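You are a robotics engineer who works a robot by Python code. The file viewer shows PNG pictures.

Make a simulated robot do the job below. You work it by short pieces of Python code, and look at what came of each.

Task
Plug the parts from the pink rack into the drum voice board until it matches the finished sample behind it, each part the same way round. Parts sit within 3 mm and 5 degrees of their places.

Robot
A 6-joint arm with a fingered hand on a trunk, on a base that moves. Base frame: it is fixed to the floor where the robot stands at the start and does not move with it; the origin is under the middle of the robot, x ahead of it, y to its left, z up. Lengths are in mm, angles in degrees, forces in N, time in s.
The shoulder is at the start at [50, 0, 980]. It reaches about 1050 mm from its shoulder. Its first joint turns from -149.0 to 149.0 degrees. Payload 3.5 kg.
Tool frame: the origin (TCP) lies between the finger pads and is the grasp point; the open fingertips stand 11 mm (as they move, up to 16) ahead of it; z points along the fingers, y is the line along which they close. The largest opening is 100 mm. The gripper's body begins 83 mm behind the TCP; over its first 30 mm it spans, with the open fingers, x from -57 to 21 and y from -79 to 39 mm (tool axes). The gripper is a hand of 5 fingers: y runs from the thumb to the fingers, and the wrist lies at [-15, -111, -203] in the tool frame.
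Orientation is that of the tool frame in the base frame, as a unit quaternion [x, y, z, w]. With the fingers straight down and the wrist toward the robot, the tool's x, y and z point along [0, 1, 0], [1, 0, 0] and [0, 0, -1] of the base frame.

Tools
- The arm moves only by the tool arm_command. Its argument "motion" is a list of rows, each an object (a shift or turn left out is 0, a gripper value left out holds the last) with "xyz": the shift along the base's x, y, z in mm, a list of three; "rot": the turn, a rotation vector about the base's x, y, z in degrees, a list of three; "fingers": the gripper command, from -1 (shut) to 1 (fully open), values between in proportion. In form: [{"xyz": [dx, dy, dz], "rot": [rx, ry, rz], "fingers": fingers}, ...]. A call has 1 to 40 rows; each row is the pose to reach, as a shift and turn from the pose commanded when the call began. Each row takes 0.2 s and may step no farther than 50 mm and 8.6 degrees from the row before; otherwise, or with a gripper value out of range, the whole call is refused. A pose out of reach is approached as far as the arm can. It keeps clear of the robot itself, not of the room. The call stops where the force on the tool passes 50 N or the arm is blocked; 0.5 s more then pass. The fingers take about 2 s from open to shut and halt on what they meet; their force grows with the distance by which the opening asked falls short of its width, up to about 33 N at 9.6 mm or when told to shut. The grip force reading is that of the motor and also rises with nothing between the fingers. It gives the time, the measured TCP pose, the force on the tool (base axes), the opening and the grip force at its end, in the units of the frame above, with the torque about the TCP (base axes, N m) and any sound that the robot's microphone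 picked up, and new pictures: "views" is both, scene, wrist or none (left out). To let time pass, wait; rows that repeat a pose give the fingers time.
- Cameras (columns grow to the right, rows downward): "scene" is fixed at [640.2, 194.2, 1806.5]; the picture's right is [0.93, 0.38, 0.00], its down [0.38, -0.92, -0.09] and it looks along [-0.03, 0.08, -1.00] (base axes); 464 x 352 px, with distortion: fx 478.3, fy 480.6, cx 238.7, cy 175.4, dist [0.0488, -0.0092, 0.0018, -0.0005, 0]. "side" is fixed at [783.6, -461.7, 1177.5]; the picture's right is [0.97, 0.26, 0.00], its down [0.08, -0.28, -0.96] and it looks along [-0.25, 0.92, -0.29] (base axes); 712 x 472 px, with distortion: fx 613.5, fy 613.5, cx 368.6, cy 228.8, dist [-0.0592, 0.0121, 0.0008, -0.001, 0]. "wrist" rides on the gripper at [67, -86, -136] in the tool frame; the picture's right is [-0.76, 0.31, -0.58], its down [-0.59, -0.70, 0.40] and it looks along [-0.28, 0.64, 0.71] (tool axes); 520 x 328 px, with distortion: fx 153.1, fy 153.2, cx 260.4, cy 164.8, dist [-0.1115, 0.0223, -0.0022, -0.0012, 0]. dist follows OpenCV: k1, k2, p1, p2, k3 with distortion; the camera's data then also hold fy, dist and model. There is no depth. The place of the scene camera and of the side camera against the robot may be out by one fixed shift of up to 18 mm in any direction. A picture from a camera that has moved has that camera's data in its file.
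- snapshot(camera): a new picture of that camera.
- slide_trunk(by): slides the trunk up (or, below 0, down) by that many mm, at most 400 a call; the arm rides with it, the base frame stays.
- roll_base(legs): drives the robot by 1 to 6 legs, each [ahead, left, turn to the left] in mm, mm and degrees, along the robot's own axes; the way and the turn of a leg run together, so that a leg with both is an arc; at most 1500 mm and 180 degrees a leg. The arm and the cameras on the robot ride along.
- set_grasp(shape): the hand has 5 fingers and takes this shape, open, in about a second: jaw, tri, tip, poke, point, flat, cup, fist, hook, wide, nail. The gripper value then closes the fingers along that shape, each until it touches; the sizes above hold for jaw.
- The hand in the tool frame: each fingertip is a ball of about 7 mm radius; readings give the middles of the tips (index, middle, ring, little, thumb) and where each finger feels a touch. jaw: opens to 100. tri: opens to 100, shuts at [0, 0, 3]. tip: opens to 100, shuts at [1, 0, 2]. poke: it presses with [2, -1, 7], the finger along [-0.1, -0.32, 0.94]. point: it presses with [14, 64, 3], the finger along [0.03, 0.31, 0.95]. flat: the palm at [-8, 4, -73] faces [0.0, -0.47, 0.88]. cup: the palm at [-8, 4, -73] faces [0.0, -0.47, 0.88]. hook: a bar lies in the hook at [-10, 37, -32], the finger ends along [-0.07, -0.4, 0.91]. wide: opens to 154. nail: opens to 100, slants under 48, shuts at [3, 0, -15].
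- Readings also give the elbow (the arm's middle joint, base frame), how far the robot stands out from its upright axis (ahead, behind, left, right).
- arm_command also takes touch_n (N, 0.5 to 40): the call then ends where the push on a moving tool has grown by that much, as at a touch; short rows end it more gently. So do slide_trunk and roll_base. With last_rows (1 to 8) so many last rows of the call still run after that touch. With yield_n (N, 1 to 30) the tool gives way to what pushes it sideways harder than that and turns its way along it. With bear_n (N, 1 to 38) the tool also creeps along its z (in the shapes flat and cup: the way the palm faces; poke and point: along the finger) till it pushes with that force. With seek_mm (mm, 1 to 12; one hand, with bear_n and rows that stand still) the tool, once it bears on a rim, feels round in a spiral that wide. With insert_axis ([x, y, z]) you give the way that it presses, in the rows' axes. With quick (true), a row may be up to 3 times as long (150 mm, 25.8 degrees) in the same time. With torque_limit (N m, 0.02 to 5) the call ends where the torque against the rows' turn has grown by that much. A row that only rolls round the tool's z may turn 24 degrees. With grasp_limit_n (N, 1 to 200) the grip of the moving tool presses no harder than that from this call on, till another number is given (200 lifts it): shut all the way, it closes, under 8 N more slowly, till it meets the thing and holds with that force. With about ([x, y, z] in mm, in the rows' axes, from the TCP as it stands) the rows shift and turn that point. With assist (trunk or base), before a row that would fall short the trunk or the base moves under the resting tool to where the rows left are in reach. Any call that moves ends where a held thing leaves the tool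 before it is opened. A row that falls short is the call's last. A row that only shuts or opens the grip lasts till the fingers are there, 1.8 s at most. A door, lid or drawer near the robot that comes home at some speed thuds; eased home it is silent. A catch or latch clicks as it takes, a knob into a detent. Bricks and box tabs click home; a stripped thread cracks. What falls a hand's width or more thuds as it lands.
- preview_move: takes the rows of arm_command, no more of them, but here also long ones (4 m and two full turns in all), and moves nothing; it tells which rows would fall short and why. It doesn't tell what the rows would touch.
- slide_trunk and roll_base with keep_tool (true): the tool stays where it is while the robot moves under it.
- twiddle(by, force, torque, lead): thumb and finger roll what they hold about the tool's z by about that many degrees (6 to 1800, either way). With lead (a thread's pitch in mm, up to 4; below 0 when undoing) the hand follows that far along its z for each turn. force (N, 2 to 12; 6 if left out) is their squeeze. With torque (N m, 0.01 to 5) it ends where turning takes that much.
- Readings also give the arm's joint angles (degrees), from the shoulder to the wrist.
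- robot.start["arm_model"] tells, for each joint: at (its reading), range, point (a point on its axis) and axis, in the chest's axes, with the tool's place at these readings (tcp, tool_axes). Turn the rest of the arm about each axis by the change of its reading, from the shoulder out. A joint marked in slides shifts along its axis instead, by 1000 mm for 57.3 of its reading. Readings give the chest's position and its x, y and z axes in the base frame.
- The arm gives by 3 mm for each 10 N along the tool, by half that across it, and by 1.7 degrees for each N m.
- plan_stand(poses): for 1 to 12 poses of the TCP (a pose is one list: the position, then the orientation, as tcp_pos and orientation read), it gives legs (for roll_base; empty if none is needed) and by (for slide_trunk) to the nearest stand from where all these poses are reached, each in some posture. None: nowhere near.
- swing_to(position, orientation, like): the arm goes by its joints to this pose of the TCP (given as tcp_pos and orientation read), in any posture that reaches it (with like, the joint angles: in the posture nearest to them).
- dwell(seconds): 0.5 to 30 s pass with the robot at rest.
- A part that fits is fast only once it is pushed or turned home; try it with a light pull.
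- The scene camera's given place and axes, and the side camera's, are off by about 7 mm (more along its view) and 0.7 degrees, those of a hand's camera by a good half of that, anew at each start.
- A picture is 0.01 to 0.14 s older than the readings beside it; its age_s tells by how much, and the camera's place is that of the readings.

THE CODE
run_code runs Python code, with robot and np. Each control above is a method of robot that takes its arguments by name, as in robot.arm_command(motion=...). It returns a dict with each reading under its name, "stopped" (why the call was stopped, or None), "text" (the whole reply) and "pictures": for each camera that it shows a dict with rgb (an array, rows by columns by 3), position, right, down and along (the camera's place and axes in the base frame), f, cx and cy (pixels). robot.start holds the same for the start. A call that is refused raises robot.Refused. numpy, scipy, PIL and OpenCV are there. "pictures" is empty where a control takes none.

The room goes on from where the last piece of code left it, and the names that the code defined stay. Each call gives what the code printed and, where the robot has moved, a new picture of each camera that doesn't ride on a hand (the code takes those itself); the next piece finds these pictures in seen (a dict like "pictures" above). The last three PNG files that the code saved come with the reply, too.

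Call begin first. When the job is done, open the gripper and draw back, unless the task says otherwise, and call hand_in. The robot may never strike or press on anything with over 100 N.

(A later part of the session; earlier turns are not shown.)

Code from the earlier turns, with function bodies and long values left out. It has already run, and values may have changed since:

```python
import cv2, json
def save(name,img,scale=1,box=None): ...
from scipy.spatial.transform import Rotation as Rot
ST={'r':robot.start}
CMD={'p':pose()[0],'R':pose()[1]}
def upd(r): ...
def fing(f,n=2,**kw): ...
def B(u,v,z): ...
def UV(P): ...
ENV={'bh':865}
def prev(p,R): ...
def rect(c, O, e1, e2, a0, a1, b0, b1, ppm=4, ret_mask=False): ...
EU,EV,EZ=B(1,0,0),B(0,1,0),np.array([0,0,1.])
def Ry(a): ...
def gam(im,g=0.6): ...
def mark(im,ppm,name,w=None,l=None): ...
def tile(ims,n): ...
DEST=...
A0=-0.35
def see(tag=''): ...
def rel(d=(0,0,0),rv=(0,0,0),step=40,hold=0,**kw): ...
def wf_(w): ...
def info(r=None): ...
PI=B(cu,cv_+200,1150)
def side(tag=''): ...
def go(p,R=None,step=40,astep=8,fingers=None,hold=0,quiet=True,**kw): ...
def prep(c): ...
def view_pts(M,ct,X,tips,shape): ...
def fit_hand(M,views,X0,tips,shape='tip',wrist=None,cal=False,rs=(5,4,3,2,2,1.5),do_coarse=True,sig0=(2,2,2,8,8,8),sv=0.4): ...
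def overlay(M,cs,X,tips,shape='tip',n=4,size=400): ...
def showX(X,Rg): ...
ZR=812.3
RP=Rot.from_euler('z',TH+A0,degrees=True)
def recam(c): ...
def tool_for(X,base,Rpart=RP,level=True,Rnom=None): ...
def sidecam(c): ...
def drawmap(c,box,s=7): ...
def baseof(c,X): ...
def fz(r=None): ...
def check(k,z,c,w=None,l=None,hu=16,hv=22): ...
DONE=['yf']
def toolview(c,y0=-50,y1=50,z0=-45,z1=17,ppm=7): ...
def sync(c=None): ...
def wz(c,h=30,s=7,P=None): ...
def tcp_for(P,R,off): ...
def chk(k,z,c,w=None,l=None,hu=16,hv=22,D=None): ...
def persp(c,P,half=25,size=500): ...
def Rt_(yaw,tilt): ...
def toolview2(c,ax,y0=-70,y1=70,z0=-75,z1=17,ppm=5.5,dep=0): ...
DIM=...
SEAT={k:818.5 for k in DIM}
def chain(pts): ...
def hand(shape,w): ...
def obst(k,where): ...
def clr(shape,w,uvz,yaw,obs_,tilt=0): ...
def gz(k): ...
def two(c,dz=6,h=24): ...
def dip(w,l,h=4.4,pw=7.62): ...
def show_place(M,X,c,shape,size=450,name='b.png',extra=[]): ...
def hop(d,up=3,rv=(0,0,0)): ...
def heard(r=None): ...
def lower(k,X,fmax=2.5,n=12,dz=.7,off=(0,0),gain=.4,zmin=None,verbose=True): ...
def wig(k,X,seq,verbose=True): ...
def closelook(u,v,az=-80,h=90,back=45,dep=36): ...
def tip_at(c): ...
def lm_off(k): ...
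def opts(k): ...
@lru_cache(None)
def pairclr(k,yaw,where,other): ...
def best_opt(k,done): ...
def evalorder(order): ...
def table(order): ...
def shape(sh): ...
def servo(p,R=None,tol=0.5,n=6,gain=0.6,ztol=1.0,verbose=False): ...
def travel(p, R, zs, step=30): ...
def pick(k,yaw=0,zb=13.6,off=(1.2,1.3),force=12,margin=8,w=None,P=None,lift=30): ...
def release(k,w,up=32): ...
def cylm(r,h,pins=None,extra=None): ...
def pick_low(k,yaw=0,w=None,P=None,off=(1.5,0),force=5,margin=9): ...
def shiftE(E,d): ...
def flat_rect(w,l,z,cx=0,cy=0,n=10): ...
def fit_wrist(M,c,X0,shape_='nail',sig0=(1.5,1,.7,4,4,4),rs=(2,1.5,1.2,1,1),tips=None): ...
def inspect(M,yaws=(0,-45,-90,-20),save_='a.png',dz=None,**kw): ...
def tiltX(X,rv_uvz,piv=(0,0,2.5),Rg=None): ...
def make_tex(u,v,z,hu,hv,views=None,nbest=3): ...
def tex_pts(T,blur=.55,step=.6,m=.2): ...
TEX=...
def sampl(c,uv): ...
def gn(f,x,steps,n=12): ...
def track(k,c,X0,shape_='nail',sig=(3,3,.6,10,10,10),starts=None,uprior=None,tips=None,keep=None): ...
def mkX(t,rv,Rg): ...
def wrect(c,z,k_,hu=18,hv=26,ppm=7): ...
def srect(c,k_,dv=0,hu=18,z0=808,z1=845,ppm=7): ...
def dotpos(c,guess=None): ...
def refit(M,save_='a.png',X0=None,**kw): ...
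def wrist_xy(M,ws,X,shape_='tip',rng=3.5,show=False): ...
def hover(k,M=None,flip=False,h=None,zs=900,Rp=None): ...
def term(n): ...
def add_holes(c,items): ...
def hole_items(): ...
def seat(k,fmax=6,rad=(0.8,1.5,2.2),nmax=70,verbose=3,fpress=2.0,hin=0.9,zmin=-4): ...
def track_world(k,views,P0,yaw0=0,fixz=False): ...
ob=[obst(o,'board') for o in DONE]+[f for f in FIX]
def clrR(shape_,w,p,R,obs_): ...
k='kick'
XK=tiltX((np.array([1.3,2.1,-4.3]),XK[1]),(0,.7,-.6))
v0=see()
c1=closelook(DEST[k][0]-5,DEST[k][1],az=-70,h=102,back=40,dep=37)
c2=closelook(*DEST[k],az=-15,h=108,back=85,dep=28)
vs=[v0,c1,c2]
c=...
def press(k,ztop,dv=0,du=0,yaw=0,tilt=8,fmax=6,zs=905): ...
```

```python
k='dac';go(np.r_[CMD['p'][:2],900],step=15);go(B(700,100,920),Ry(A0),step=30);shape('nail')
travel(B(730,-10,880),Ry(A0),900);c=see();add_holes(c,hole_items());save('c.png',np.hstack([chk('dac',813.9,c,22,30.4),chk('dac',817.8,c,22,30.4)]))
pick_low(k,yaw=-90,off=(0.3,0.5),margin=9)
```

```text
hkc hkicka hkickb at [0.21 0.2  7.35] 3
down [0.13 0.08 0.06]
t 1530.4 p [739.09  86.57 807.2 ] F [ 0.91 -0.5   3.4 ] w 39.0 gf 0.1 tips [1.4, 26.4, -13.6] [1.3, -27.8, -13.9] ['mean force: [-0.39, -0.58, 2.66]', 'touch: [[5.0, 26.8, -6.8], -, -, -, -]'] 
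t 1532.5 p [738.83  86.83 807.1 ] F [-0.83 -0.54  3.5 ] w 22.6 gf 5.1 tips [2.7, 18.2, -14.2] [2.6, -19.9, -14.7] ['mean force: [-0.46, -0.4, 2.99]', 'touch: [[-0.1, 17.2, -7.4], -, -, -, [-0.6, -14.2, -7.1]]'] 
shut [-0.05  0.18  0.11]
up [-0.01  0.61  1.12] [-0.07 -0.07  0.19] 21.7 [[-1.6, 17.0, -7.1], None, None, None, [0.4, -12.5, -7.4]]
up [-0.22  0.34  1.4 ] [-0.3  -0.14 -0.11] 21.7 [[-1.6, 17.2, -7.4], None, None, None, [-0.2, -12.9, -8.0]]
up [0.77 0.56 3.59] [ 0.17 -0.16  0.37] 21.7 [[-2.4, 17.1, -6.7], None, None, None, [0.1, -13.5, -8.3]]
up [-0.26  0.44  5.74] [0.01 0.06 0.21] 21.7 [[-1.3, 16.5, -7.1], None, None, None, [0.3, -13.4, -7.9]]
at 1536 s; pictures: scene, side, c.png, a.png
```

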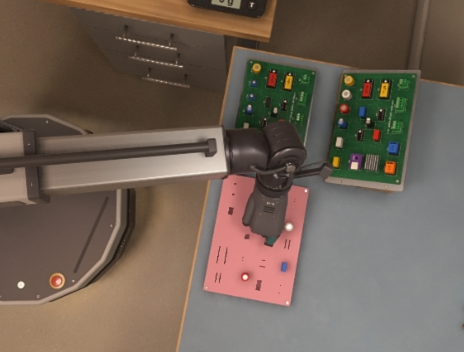

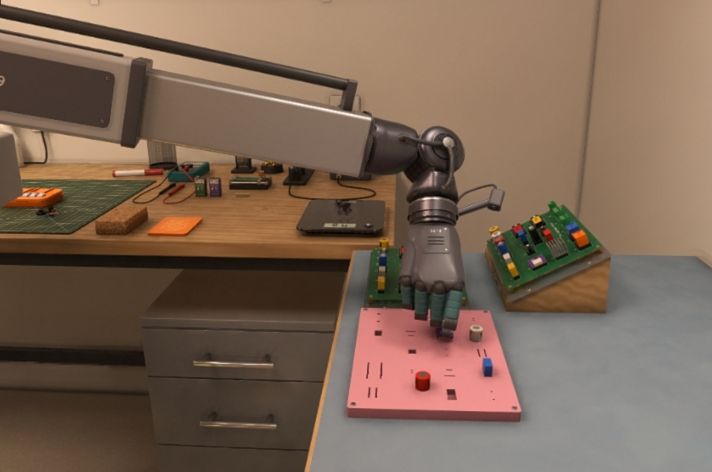

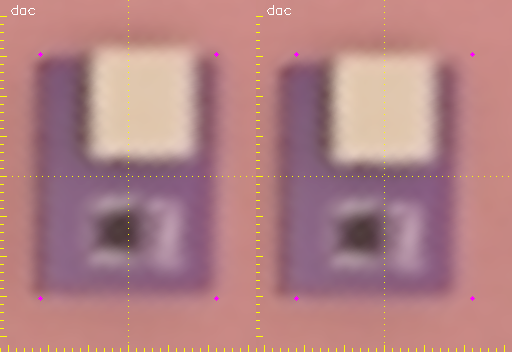

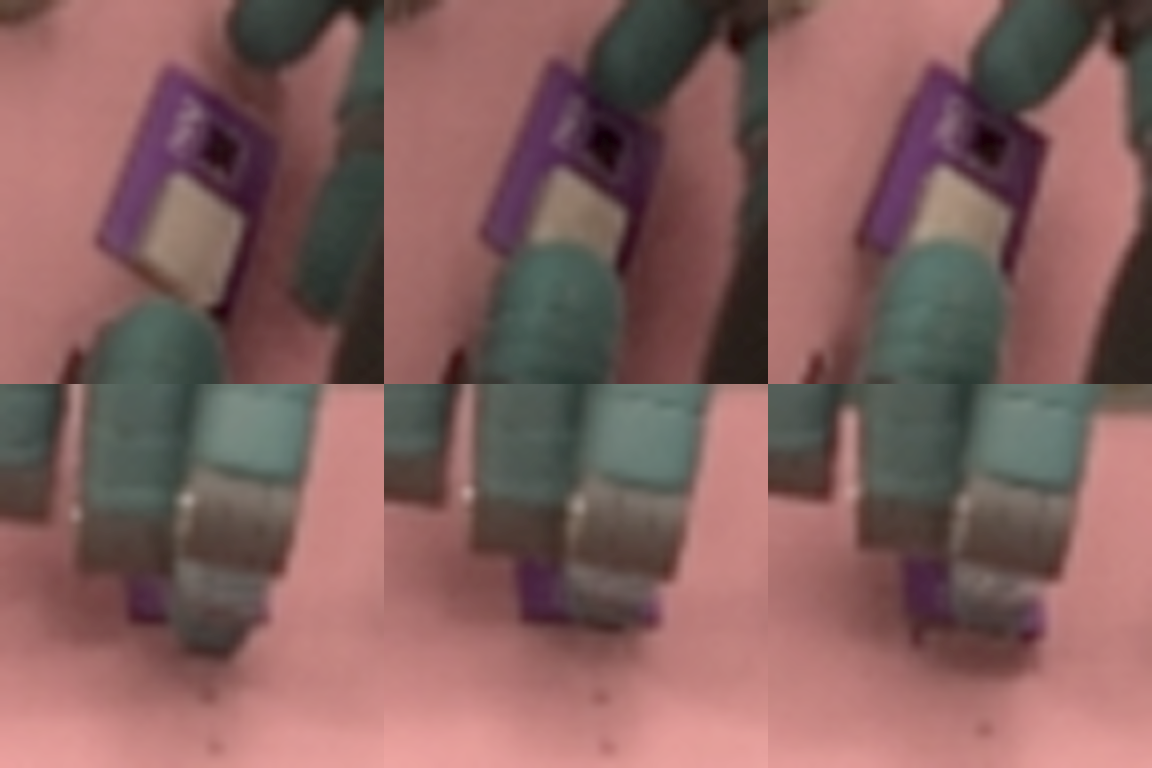

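```python
import inspect as _insp
for i in range(3):
    r=rel([0,0,4],step=2,hold=2);info()
c=see();print(UV(c['p']),c['nobs'])
T=TEX['dac'];print(T['hu'],T['hv'],T['z'],T['im'].shape, DIM['dac'])
im=np.clip(T['im'],0,255).astype(np.uint8)
ims=two(c)
save('a.png',np.hstack(ims+[cv2.resize(gam(im,.7),(int(im.shape[1]*ims[0].shape[0]/im.shape[0]),ims[0].shape[0]))]))
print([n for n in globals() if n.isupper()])
```

```text
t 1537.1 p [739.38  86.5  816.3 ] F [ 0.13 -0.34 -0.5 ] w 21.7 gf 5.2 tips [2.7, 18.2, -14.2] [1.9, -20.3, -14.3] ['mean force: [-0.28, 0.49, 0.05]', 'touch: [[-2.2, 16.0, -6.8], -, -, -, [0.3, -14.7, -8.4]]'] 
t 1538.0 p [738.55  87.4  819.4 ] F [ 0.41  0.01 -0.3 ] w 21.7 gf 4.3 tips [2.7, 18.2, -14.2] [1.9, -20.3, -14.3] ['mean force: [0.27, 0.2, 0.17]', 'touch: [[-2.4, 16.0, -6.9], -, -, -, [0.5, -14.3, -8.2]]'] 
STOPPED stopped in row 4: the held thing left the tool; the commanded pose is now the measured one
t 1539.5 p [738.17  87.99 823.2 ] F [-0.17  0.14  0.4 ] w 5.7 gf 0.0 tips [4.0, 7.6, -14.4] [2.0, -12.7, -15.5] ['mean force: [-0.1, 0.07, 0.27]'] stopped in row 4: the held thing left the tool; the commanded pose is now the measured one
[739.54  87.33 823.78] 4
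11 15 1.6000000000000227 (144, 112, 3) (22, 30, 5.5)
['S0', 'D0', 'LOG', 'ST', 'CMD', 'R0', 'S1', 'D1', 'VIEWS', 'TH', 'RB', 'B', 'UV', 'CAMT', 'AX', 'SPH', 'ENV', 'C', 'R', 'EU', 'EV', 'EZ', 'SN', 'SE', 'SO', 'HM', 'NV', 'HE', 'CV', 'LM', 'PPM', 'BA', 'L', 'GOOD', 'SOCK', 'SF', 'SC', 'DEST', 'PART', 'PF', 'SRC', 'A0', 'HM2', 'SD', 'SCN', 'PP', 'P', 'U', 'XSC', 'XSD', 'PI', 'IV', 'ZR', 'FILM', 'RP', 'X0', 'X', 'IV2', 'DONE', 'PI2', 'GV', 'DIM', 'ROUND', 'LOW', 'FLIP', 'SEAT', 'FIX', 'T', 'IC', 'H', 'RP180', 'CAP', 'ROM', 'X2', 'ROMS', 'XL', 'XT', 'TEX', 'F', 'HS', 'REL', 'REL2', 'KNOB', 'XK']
at 1539 s; pictures: scene, side, a.png
```

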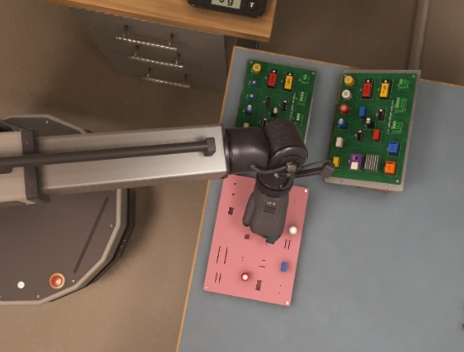

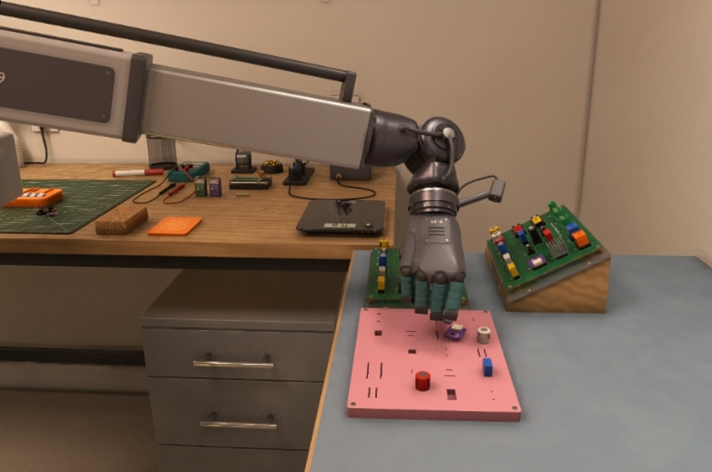

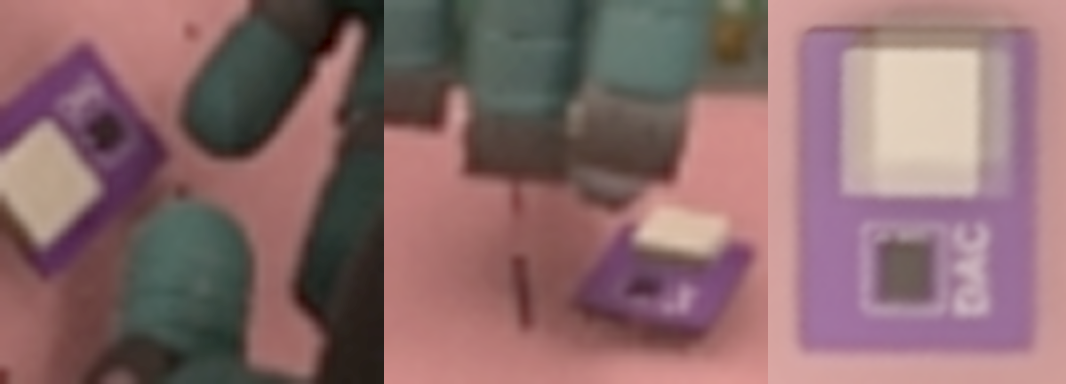

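```python
rel([0,0,40],step=8,hold=1);fing(wf_(40),n=3)
go(B(735,60,905),Ry(A0-90),step=15,hold=2);c1=see();s1=sidecam(c1)
go(B(700,75,905),Ry(A0),step=15,astep=7,hold=2);c2=see();s2=sidecam(c2)
P0=B(757,90,ZR+4.6)
ims=[mark(gam(rect(c,P0,EU,EV,-30,30,-30,30,7),.7),7,'') for c in (c1,c2,s2)]
save('a.png',np.hstack(ims));save('b.png',np.hstack([c1['rgb'],c2['rgb']]))
```

```text
at 1548 s; pictures: scene, side, a.png, b.png
```

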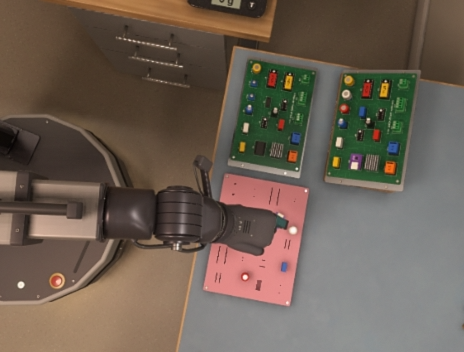

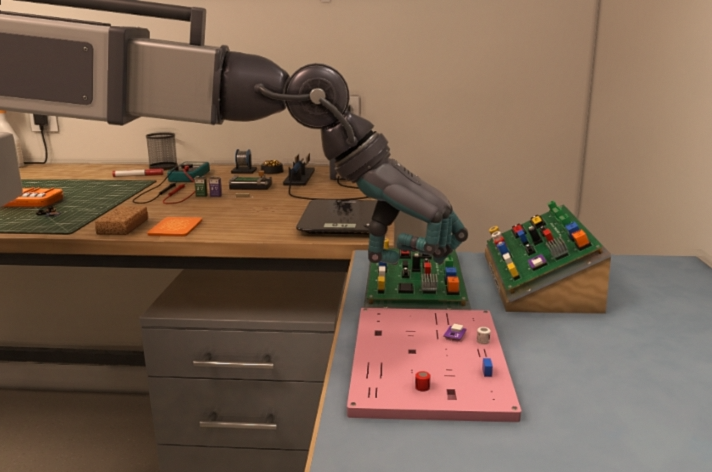

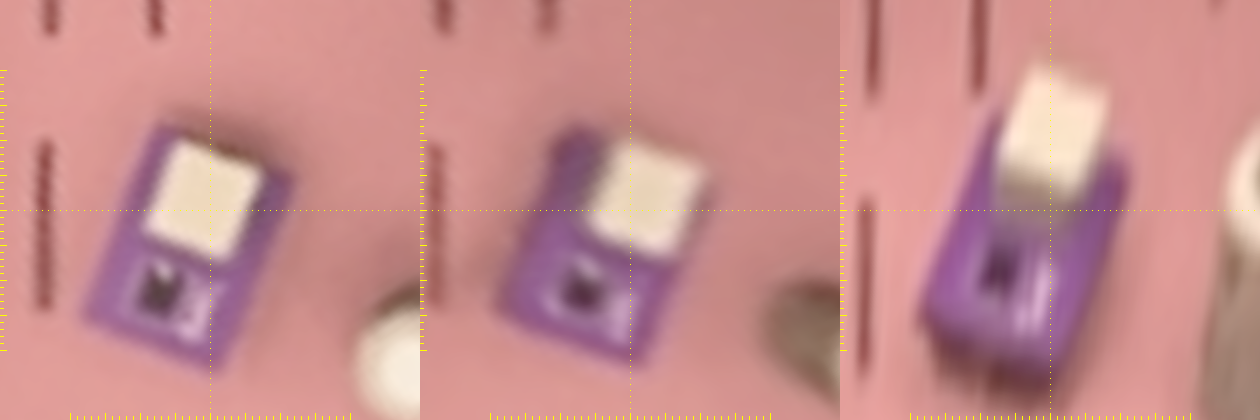

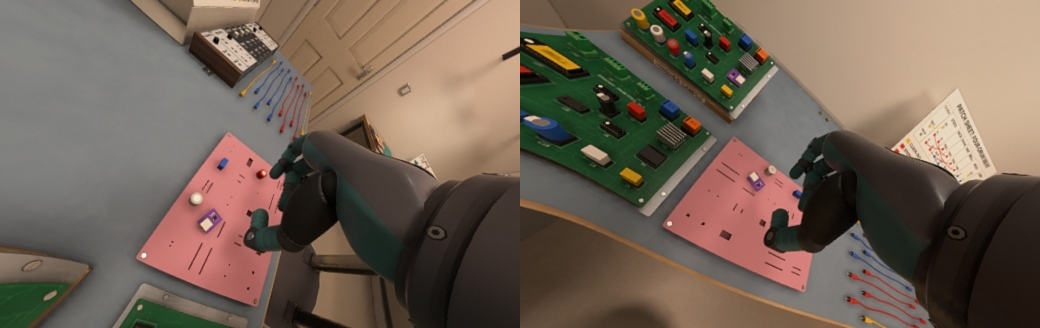

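```python
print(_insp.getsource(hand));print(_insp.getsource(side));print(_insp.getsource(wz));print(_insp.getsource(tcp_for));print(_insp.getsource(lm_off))
print(track_world('dac',[c1,c2],[754,85,ZR+3],-22))
print([o for o in ob])
go(B(690,-100,1000),Ry(A0),step=30,astep=7);go(PI+[0,0,-8],Ry(A0),step=30,astep=7,hold=2)
ims=[]
for w in (39,30,24):
    fing(wf_(w),n=3);v=side();print(w,ST['r']['gripper_width'],ST['r']['fingertips'])
    c=see();ims.append(wz(sidecam(c),45,5,c['p']+[0,0,12]))
save('a.png',np.hstack(ims))
```

```text
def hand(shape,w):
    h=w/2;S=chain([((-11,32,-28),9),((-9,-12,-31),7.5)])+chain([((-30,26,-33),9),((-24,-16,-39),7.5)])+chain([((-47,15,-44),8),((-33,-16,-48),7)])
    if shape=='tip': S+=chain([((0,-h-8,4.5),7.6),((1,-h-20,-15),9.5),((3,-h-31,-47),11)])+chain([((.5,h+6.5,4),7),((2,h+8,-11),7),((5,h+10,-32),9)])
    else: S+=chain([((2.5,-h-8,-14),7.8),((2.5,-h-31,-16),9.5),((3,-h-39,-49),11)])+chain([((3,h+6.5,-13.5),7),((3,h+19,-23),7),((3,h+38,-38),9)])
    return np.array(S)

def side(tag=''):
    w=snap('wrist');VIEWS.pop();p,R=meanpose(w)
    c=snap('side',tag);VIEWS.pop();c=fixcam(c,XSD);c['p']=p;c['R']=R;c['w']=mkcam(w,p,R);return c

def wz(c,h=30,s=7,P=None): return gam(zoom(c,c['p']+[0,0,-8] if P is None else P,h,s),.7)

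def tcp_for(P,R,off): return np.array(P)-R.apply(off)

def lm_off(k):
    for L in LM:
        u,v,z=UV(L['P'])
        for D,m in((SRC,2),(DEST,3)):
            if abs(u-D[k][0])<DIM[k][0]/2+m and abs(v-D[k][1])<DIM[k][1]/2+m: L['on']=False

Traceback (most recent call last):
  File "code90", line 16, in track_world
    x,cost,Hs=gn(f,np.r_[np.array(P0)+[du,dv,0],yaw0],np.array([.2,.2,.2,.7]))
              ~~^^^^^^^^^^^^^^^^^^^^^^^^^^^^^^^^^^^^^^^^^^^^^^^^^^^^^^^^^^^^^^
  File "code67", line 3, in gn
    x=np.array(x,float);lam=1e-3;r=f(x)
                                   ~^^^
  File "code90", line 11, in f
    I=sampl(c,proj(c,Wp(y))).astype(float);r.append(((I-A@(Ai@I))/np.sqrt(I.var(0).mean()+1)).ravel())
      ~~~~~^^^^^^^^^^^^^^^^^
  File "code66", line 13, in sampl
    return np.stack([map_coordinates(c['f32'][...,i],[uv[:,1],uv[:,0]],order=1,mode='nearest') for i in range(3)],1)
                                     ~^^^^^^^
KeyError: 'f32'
at 1548 s; pictures: none, as the robot has not moved
```

```python
for c in (c1,c2,s2): prep(c)
print(track_world('dac',[c1,c2],[754,85,ZR+3],-22))
print([o for o in ob])
go(B(690,-100,1000),Ry(A0),step=30,astep=7);go(PI+[0,0,-8],Ry(A0),step=30,astep=7,hold=2)
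ims=[]
for w in (39,30,24):
    fing(wf_(w),n=3);v=side();print(w,ST['r']['gripper_width'],ST['r']['fingertips'])
    ims.append(wz(v,70,3.5,v['p']+[0,0,18]))
save('a.png',np.hstack(ims))
```

```text
(array([753.96,  85.34, 817.96, -22.59]), np.float64(0.2218612103258257))
[(657.9, 218.0, 832.5, 9, 18, False, 'yf'), (694.1, 277.6, 822.9, 8.4, 19.5, False, 'ic_a'), (658.1, 258.0, 832.5, 9, 18, False, 'wf'), (658.4, 296.0, 839.8, 12.5, 12.5, True, 'bc'), (728.6, 371.5, 822.9, 16, 36, False, 'bell'), (728.25, 321.55, 822.9, 8.4, 19.5, False, 'ic_b'), (727.6, 223.6, 835.5, 22, 27, False, 'hs'), (761.7, 217.7, 833.5, 15, 19.7, False, 'orel'), (762.55, 340.5, 835.9, 12, 20.3, False, 't4'), (762.35, 297.55, 835.9, 12, 15.3, False, 't3'), (762.0, 255.6, 833.5, 15, 19.7, False, 'brel'), (659.0, 383.9, 835.8, 16, 16, True, 'yk'), (762.85, 381.45, 835.9, 12, 10.2, False, 't2'), (728.05, 277.4, 832.5, 9, 18, False, 'rf'), (711.2, 299.65, 839.8, 12.5, 12.5, True, 'kc'), (658.65, 326.0, 830.5, 6, 6, True, 'shaft'), (658.8, 354.9, 830.5, 6, 6, True, 'shaft'), (659.0, 383.9, 830.5, 6, 6, True, 'shaft'), (658.65, 326.0, 821, 13, 13, False, 'pot'), (658.8, 354.9, 821, 13, 13, False, 'pot'), (659.0, 383.9, 821, 13, 13, False, 'pot'), (762.85, 381.45, 821.5, 15, 15.2, False, 'J'), (762.35, 297.55, 821.5, 15, 20.3, False, 'J'), (762.55, 340.5, 821.5, 15, 25.3, False, 'J')]
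39 39.6 [[2.7, 26.9, -13.9], [-8.7, -12.4, -32.6], [-23.5, -15.7, -39.4], [-33.1, -16.1, -49.3], [1.9, -27.4, -14.3]]
30 29.2 [[1.6, 22.2, -12.9], [-9.3, -12.0, -32.5], [-24.1, -17.8, -40.7], [-32.8, -15.0, -49.1], [2.3, -23.4, -15.0]]
24 23.9 [[3.5, 19.5, -14.0], [-9.3, -12.0, -32.5], [-24.1, -17.8, -40.7], [-32.9, -15.9, -49.7], [1.6, -20.3, -14.8]]
at 1557 s; pictures: scene, side, a.png
```

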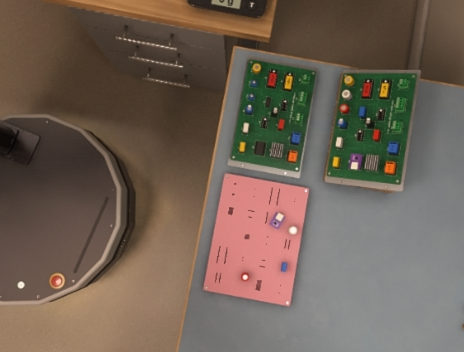

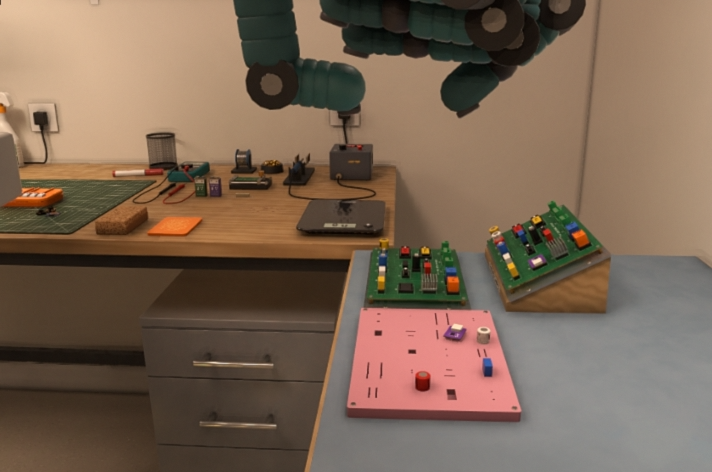

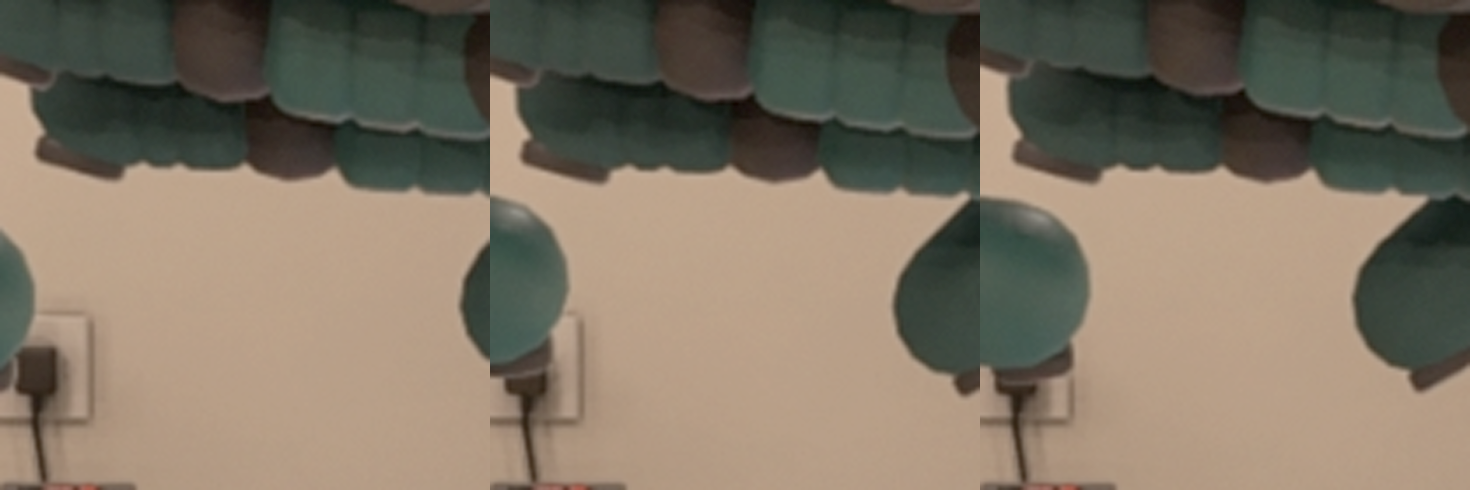

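```python
go(B(690,-100,1000),Ry(A0),step=30,astep=7);go(B(690,20,940),Ry(A0),step=30,astep=7)
shape('tip');fing(wf_(39),n=3)
cl=[]
for az,h,back in((-60,70,50),(-20,70,50)):
    try:
        c=closelook(754,85,az=az,h=h,back=back);cl.append(c);print(c['nobs'],UV(c['position']))
    except Exception as e: print('skip',e)
s3=sidecam(cl[-1])
save('a.png',np.hstack([persp(c,B(754,85,817),24,480) for c in cl+[s3]]))
for c in cl+[s3]: prep(c)
print(track_world('dac',cl+[c1,c2],[754,85.3,ZR+4],-22.5))
print(track_world('dac',cl+[s3],[754,85.3,ZR+4],-22.5))
```

```text
skip (np.float64(0.3), 'rack', (0, 12, 3))
3 [710.31 102.48 881.06]
(array([753.75,  85.49, 817.51, -25.21]), np.float64(0.31509399475053396))
(array([753.15,  86.34, 818.36, -23.42]), np.float64(0.5100412534447643))
at 1569 s; pictures: scene, side, a.png
```

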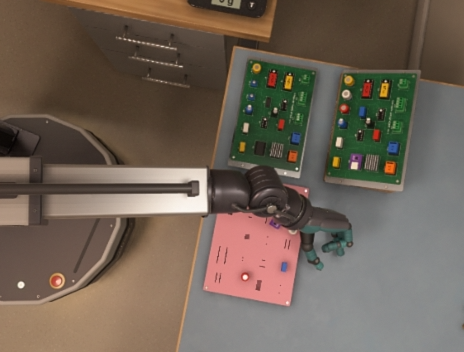

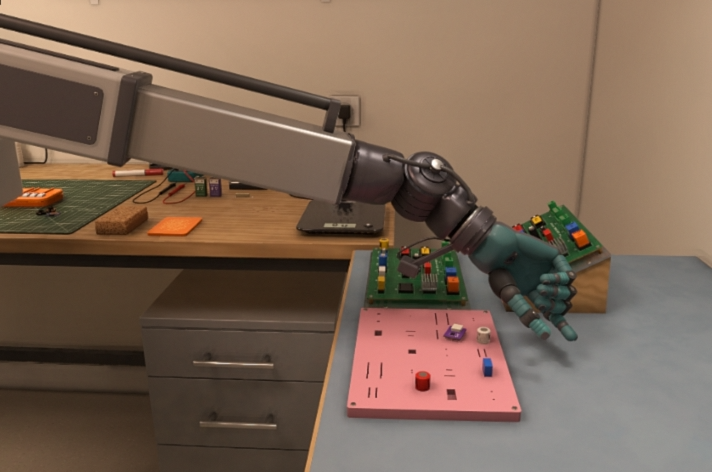

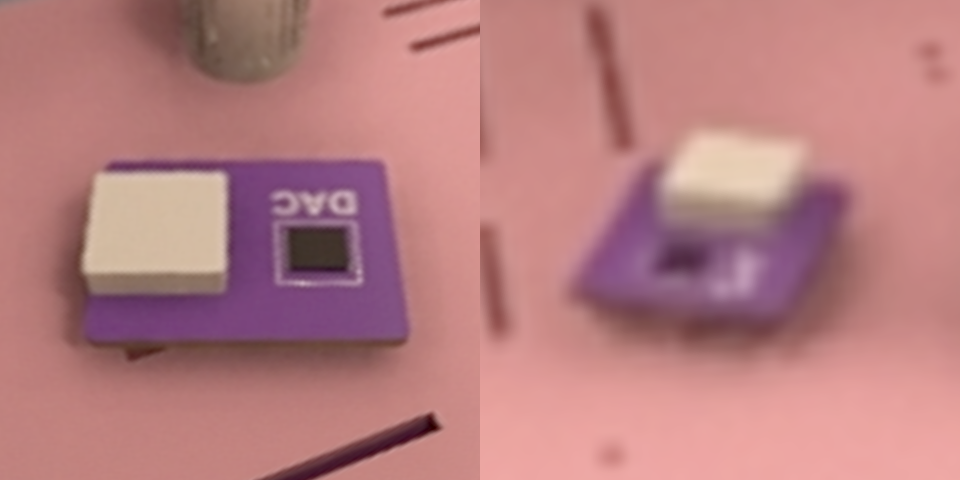

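```python
a=np.radians(-23.5);e1=B(np.cos(a),np.sin(a),0);e2=B(-np.sin(a),np.cos(a),0)
P0=B(753.8,85.4,819.0)
ims=[mark(gam(rect(c,P0,e1,e2,-18,18,-22,22,10),.7),10,'') for c in (cl[0],c1,c2,s3)]
save('a.png',np.hstack(ims))
go(CMD['p']+[0,0,60],step=20);go(B(720,60,920),Ry(A0),step=30,astep=7,hold=1)
for yaw in(-113.5,66.5):
    print(yaw,prev(B(753.8,85.4,823),Ry(yaw))[:200])
for yaw in(-90,90):
    R=Ry(A0+yaw);print(yaw,prev(B(*DEST['dac'],824),R)[:100],[clrR('tip',w,B(*DEST['dac'],824+dz),R,ob) for w in(30,36) for dz in(0,2)])
```

```text
-113.5 every row is in reach
fingertips at the last pose, as now bent (base frame): [[715.0, 215.0, 818.0], [714.0, 255.0, 855.0], [700.0, 263.0, 864.0], [690.0, 264.0, 871.0], [725.0, 268.0, 820.0]]
66.5 every row is in reach
fingertips at the last pose, as now bent (base frame): [[725.0, 268.0, 818.0], [727.0, 228.0, 855.0], [740.0, 221.0, 864.0], [750.0, 220.0, 871.0], [715.0, 215.0, 820.0]]
-90 every row is in reach
fingertips at the last pose, as now bent (base frame): [[638.0, 338.0, 819.0], [(7.4, 'ic_a'), (8.5, 'ic_a'), (4.9, 'ic_a'), (6.2, 'ic_a')]
90 every row is in reach
fingertips at the last pose, as now bent (base frame): [[627.0, 391.0, 819.0], [(13.4, 'hs'), (15.0, 'hs'), (12.2, 'ic_a'), (12.4, 'ic_a')]
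at 1573 s; pictures: scene, side, a.png
```

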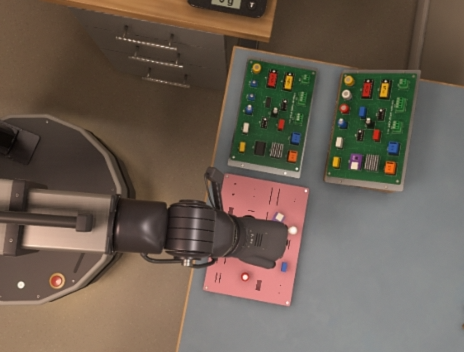

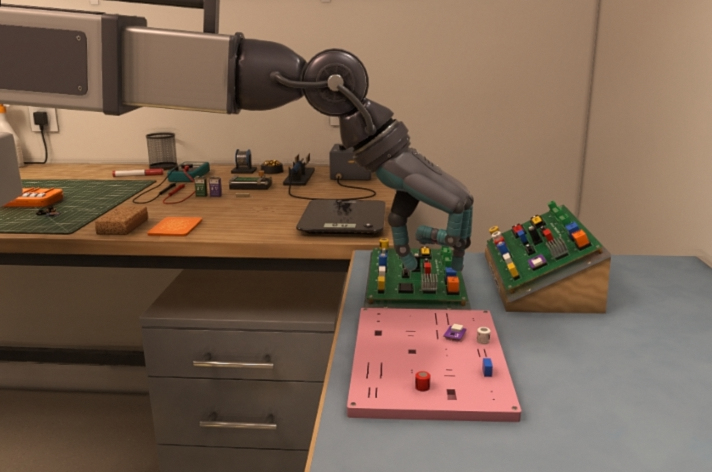

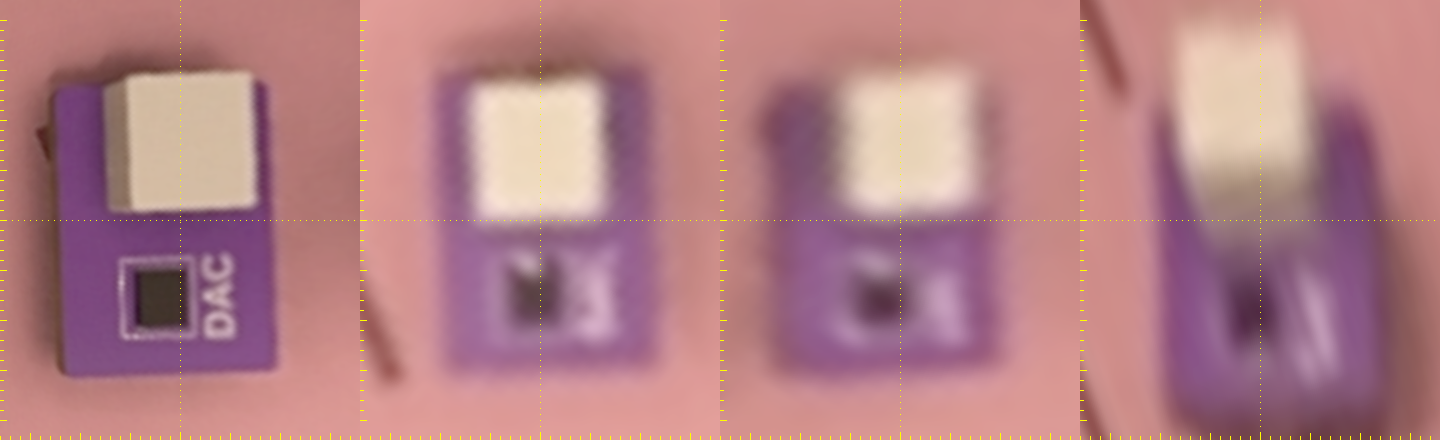

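```python
a=np.radians(-21.8);e1=B(np.cos(a),np.sin(a),0);e2=B(-np.sin(a),np.cos(a),0)
ims=[]
for z in(817.4,816.4):
    P0=B(753.8,85.4,z)
    ims+=[mark(gam(rect(c,P0,e1,e2,-18,18,-22,22,10),.7),10,'%.1f'%z) for c in (cl[0],c1,c2,s3)]
save('a.png',tile(ims,4));print([UV(c['position']) for c in (cl[0],c1,c2,s3)],[c.get('nobs') for c in (cl[0],c1,c2)])
```

```text
[array([710.31, 102.48, 881.06]), array([ 807.86,  141.32, 1038.67]), array([ 618.22,  145.94, 1038.6 ]), array([ 673.55, -613.35, 1170.58])] [3, 7, 29]
at 1573 s; pictures: a.png
```

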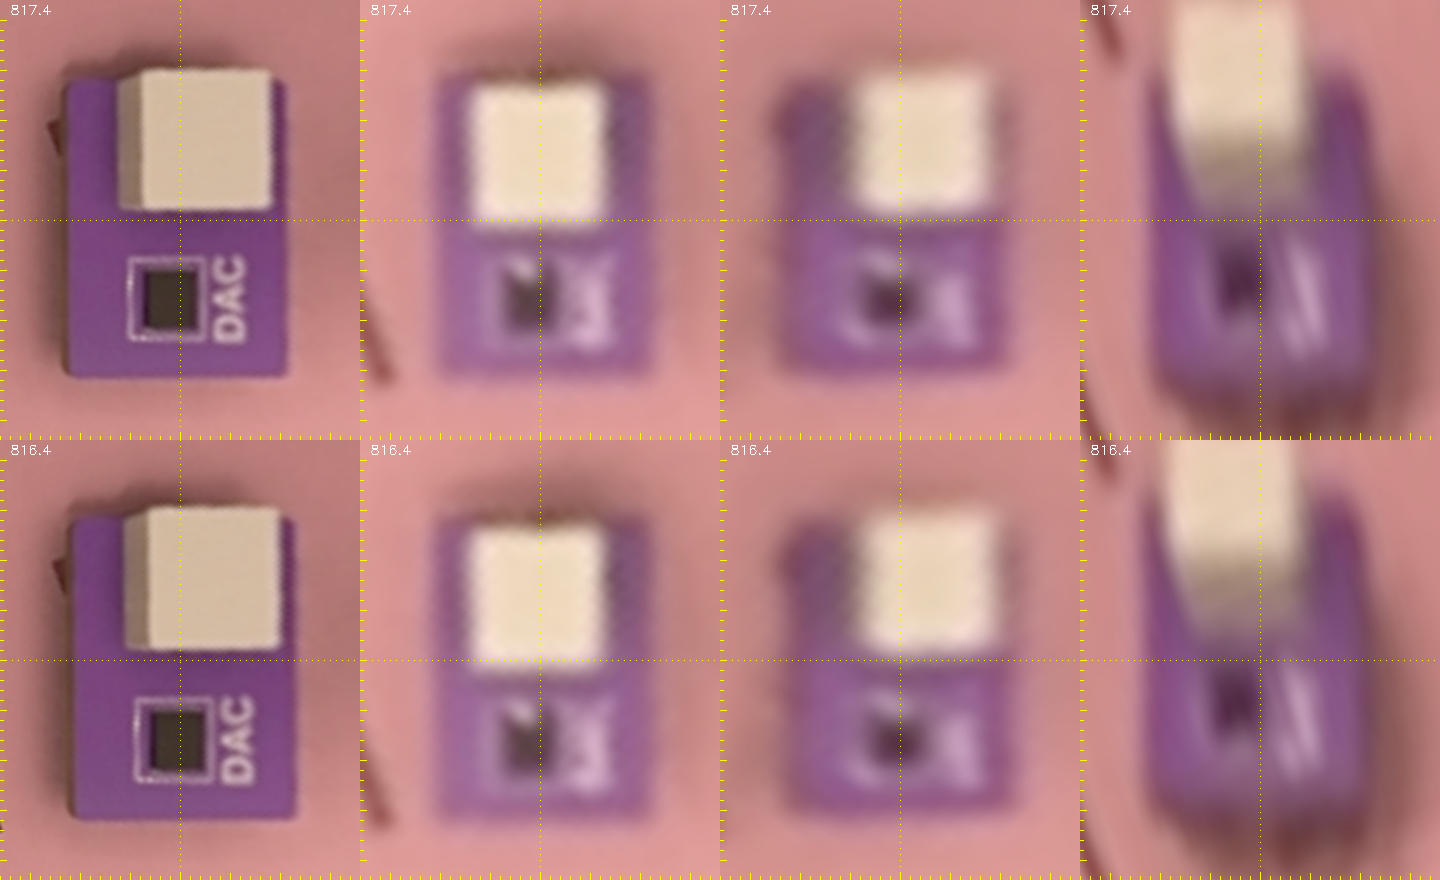

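```python
k='dac';ya=68.3;R=Ry(ya);P=B(753.6,84.7,ZR);p=tcp_for(P,R,[2.2,0,-6])
obr=[(777.4,76.0,ZR+16.5,16,16,True,'wk'),(708.1,-36.1,ZR+16.5,16,16,True,'rk'),(781.4,-3.5,ZR+14,9,18,False,'bf')]
print('clear',[clrR('nail',w,p,R,obr) for w in(39,25)])
shape('nail');fing(wf_(39),n=3)
travel(p+[0,0,30],R,880);r=go(p+[0,0,9],R,step=2,touch_n=4);assert not r['stopped']
c=servo(p+[0,0,8],R,tol=.5);print('at',UV(c['p']-p),c['nobs']);info()
save('a.png',np.hstack(two(c,dz=0,h=28)))
```

```text
clear [(1.5, 'wk'), (1.5, 'wk')]
at [0.09 0.16 8.75] 11
t 1583.8 p [754.56  82.4  815.4 ] F [ 0.01 -0.92 -1.  ] w 39.5 gf 0.1 tips [1.9, 26.3, -13.9] [1.6, -27.4, -13.5] ['mean force: [0.12, 0.14, -0.12]']
at 1584 s; pictures: scene, side, a.png
```

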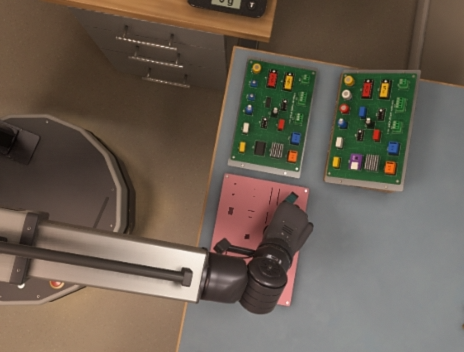

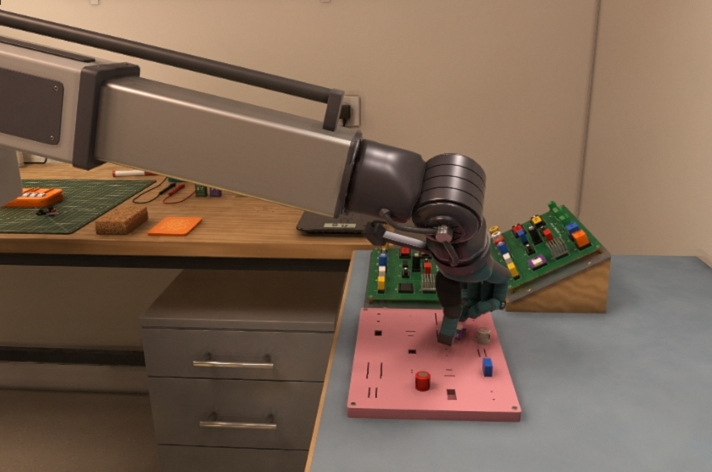

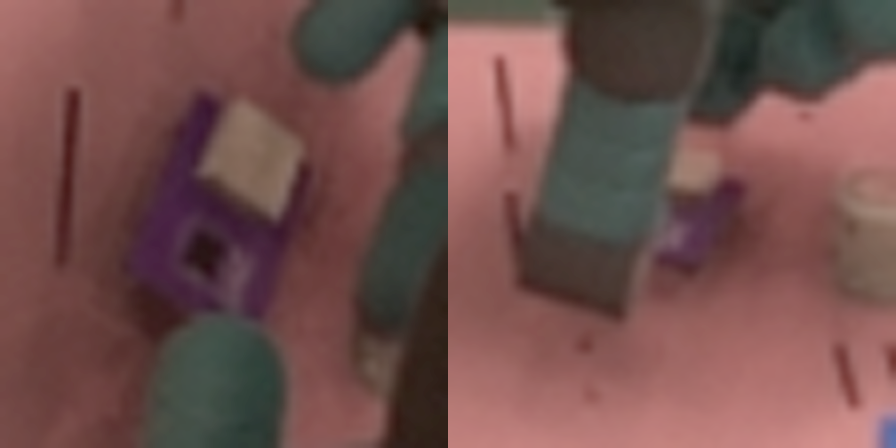

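```python
go(CMD['p']-[0,0,5],step=1.5,hold=2);info()
for i in range(10):
    r=rel([0,0,-.7],hold=3)
    if fz()[2]>1.8: break
c=see();print('down',UV(c['p']-p));info();ims=two(c,dz=4)
t_=r.get('touch');print(t_)
r=fing(-1,n=3,grasp_limit_n=5,bear_n=2);info();c=see();sync(c);print('shut',UV(c['p']-p));ims+=two(c,dz=4)
for i in range(3):
    r=rel([0,0,1.4],hold=3);c=see();print('up',UV(c['p']-p),fz(),r['gripper_width'],r.get('touch'))
    if r['stopped']: break
for i in range(3):
    r=upd(robot.dwell(seconds=3));print('dwell',r['gripper_width'],r['gripper_force'],r.get('touch'))
c=see();ims+=two(c,dz=4)
save('a.png',tile(ims[0::2]+ims[1::2],3))
```

```text
t 1585.1 p [755.48  83.84 811.  ] F [-0.3  -0.45 -0.3 ] w 39.5 gf 0.0 tips [1.9, 26.3, -13.9] [1.6, -27.4, -13.5] ['mean force: [0.12, -0.25, -0.28]'] 
down [ 0.19 -0.54  0.44]
t 1591.4 p [753.74  82.89 806.2 ] F [ 0.54 -0.32  2.6 ] w 39.0 gf 0.0 tips [1.9, 26.3, -13.9] [1.6, -27.4, -13.5] ['mean force: [0.61, 0.01, 2.45]', 'touch: [[5.5, 27.2, -4.4], -, -, -, -]'] 
[[5.5, 27.2, -4.4], None, None, None, None]
t 1593.3 p [753.48  82.64 806.2 ] F [-0.43 -1.03  2.  ] w 24.6 gf 4.7 tips [3.2, 18.5, -14.6] [1.8, -20.7, -14.9] ['mean force: [-0.24, -0.24, 2.23]', 'touch: [[3.2, 14.6, -13.1], -, -, -, [2.7, -16.0, -9.4]]'] 
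shut [-0.06 -0.78  0.47]
up [-0.32  0.06  1.13] [-0.22 -0.61  0.51] 24.2 [[3.3, 13.6, -13.1], None, None, None, [2.5, -16.2, -7.7]]
up [-0.31 -0.21  2.49] [0.07 0.31 0.16] 24.2 [[3.7, 13.9, -13.6], None, None, None, [2.1, -16.1, -7.4]]
up [-0.27 -0.29  3.6 ] [-0.11 -0.07 -0.09] 24.2 [[3.6, 14.0, -13.7], None, None, None, [1.7, -15.9, -8.3]]
dwell 24.2 5.2 [[3.5, 14.3, -12.8], None, None, None, [2.0, -15.8, -8.5]]
dwell 24.2 4.4 [[3.2, 13.9, -13.1], None, None, None, [2.0, -15.9, -7.7]]
dwell 24.4 5.0 [[1.3, 15.1, -13.0], None, None, None, [2.6, -14.8, -9.1]]
at 1605 s; pictures: scene, side, a.png
```

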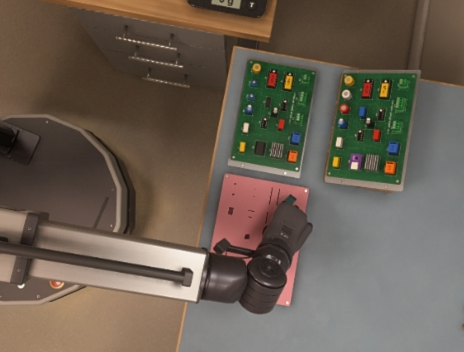

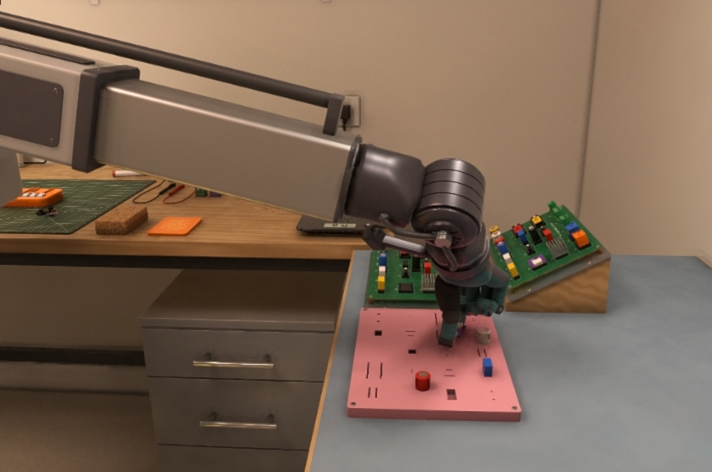

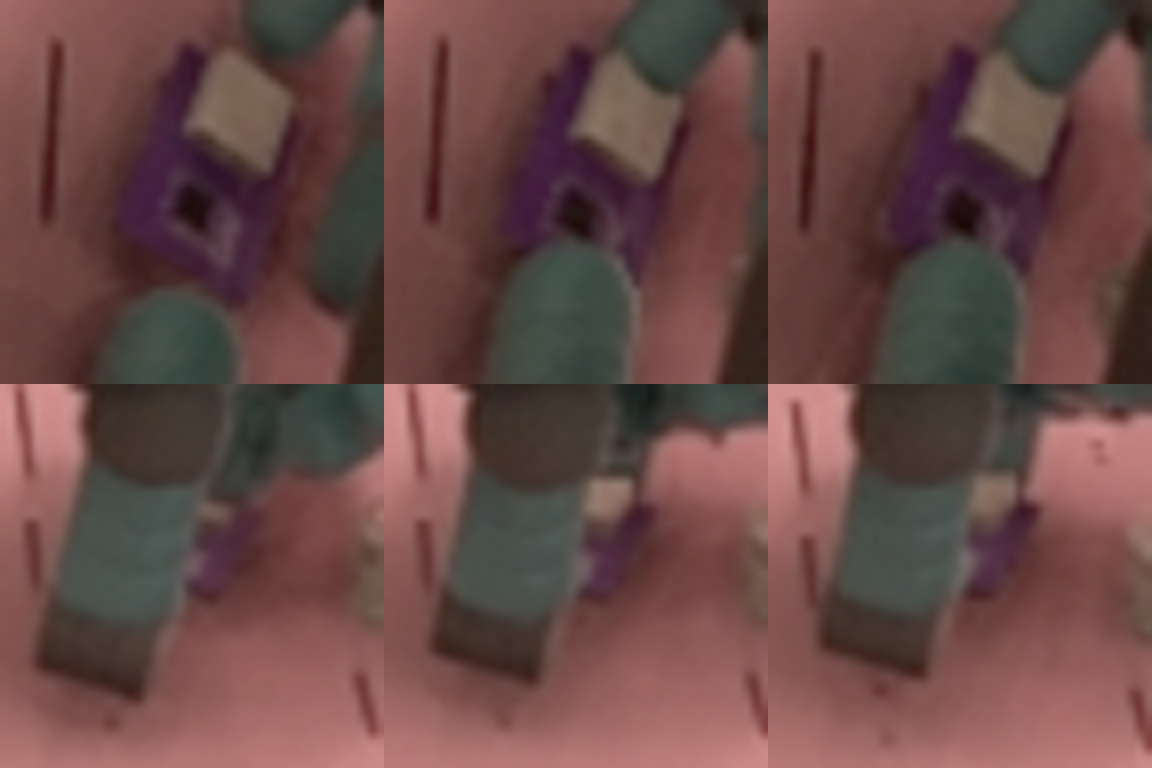

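```python
def tt(): r=ST['r'];return (r['gripper_width'],r['gripper_force'],[t for t in (r.get('touch') or []) if t],r['stopped'])
r=rel([0,0,4.5],step=1.5,hold=3);print(tt());c=see()
X0=(np.array([2.4,-1.0,-7.8]),Ry(68.3).inv()*Rot.from_euler('z',-21.7-A0,degrees=True)*RP)
X,cost,sd=track('dac',c,X0);Rg=Ry(68.3);print(X[0],(X[1]*X0[1].inv()).as_rotvec(degrees=True),cost,sd)
ims=two(c,dz=4)
r=upd(robot.dwell(seconds=4));print(tt())
assert ST['r']['gripper_width']>22
r=go(CMD['p']+B(-48,10,0),step=6,hold=1);print(tt());assert not r['stopped']
for yaw in (20,-35,-90+A0):
    r=go(CMD['p'],Ry(yaw),astep=5,hold=2);print(yaw,tt());assert not r['stopped']
    c=see();X,cost,sd=track('dac',c,X0);print('  ',UV(c['p']),c['nobs'],X[0],(X[1]*X0[1].inv()).as_rotvec(degrees=True),cost)
    if yaw!=20: ims+=two(c,dz=4)
save('a.png',tile(ims[0::2]+ims[1::2],3))
```

```text
(24.5, 4.4, [[3.2, 13.6, -13.8], [2.3, -14.7, -8.3]], None)
[ 1.55  3.74 -7.43] [ 7.93 -5.42  7.6 ] 0.33981921722932285 [0.24 0.3  0.42 0.48 0.46 0.3 ]
(24.5, 4.6, [[3.1, 14.0, -14.2], [2.1, -14.6, -7.7]], None)
(24.5, 5.1, [[2.7, 13.6, -13.5], [2.6, -14.2, -7.6]], None)
20 (24.4, 5.2, [[3.7, 13.7, -12.8], [2.2, -14.4, -8.3]], None)
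   [707.53  93.57 814.95] 15 [ 1.49  3.12 -7.28] [3.85 0.19 4.87] 0.36131052138270464
-35 (24.4, 5.2, [[3.3, 14.4, -13.0], [0.7, -14.8, -7.7]], None)
   [707.93  93.39 814.95] 9 [ 1.22  1.94 -7.12] [-4.18  5.3   0.79] 0.48690361148501965
-90.35 (24.4, 4.9, [[2.5, 13.7, -13.3], [0.6, -15.6, -8.2]], None)
   [708.1   93.24 815.34] 3 [ 1.62  2.23 -7.47] [-6.2   2.35 -5.16] 0.5508667869018908
at 1621 s; pictures: scene, side, a.png
```

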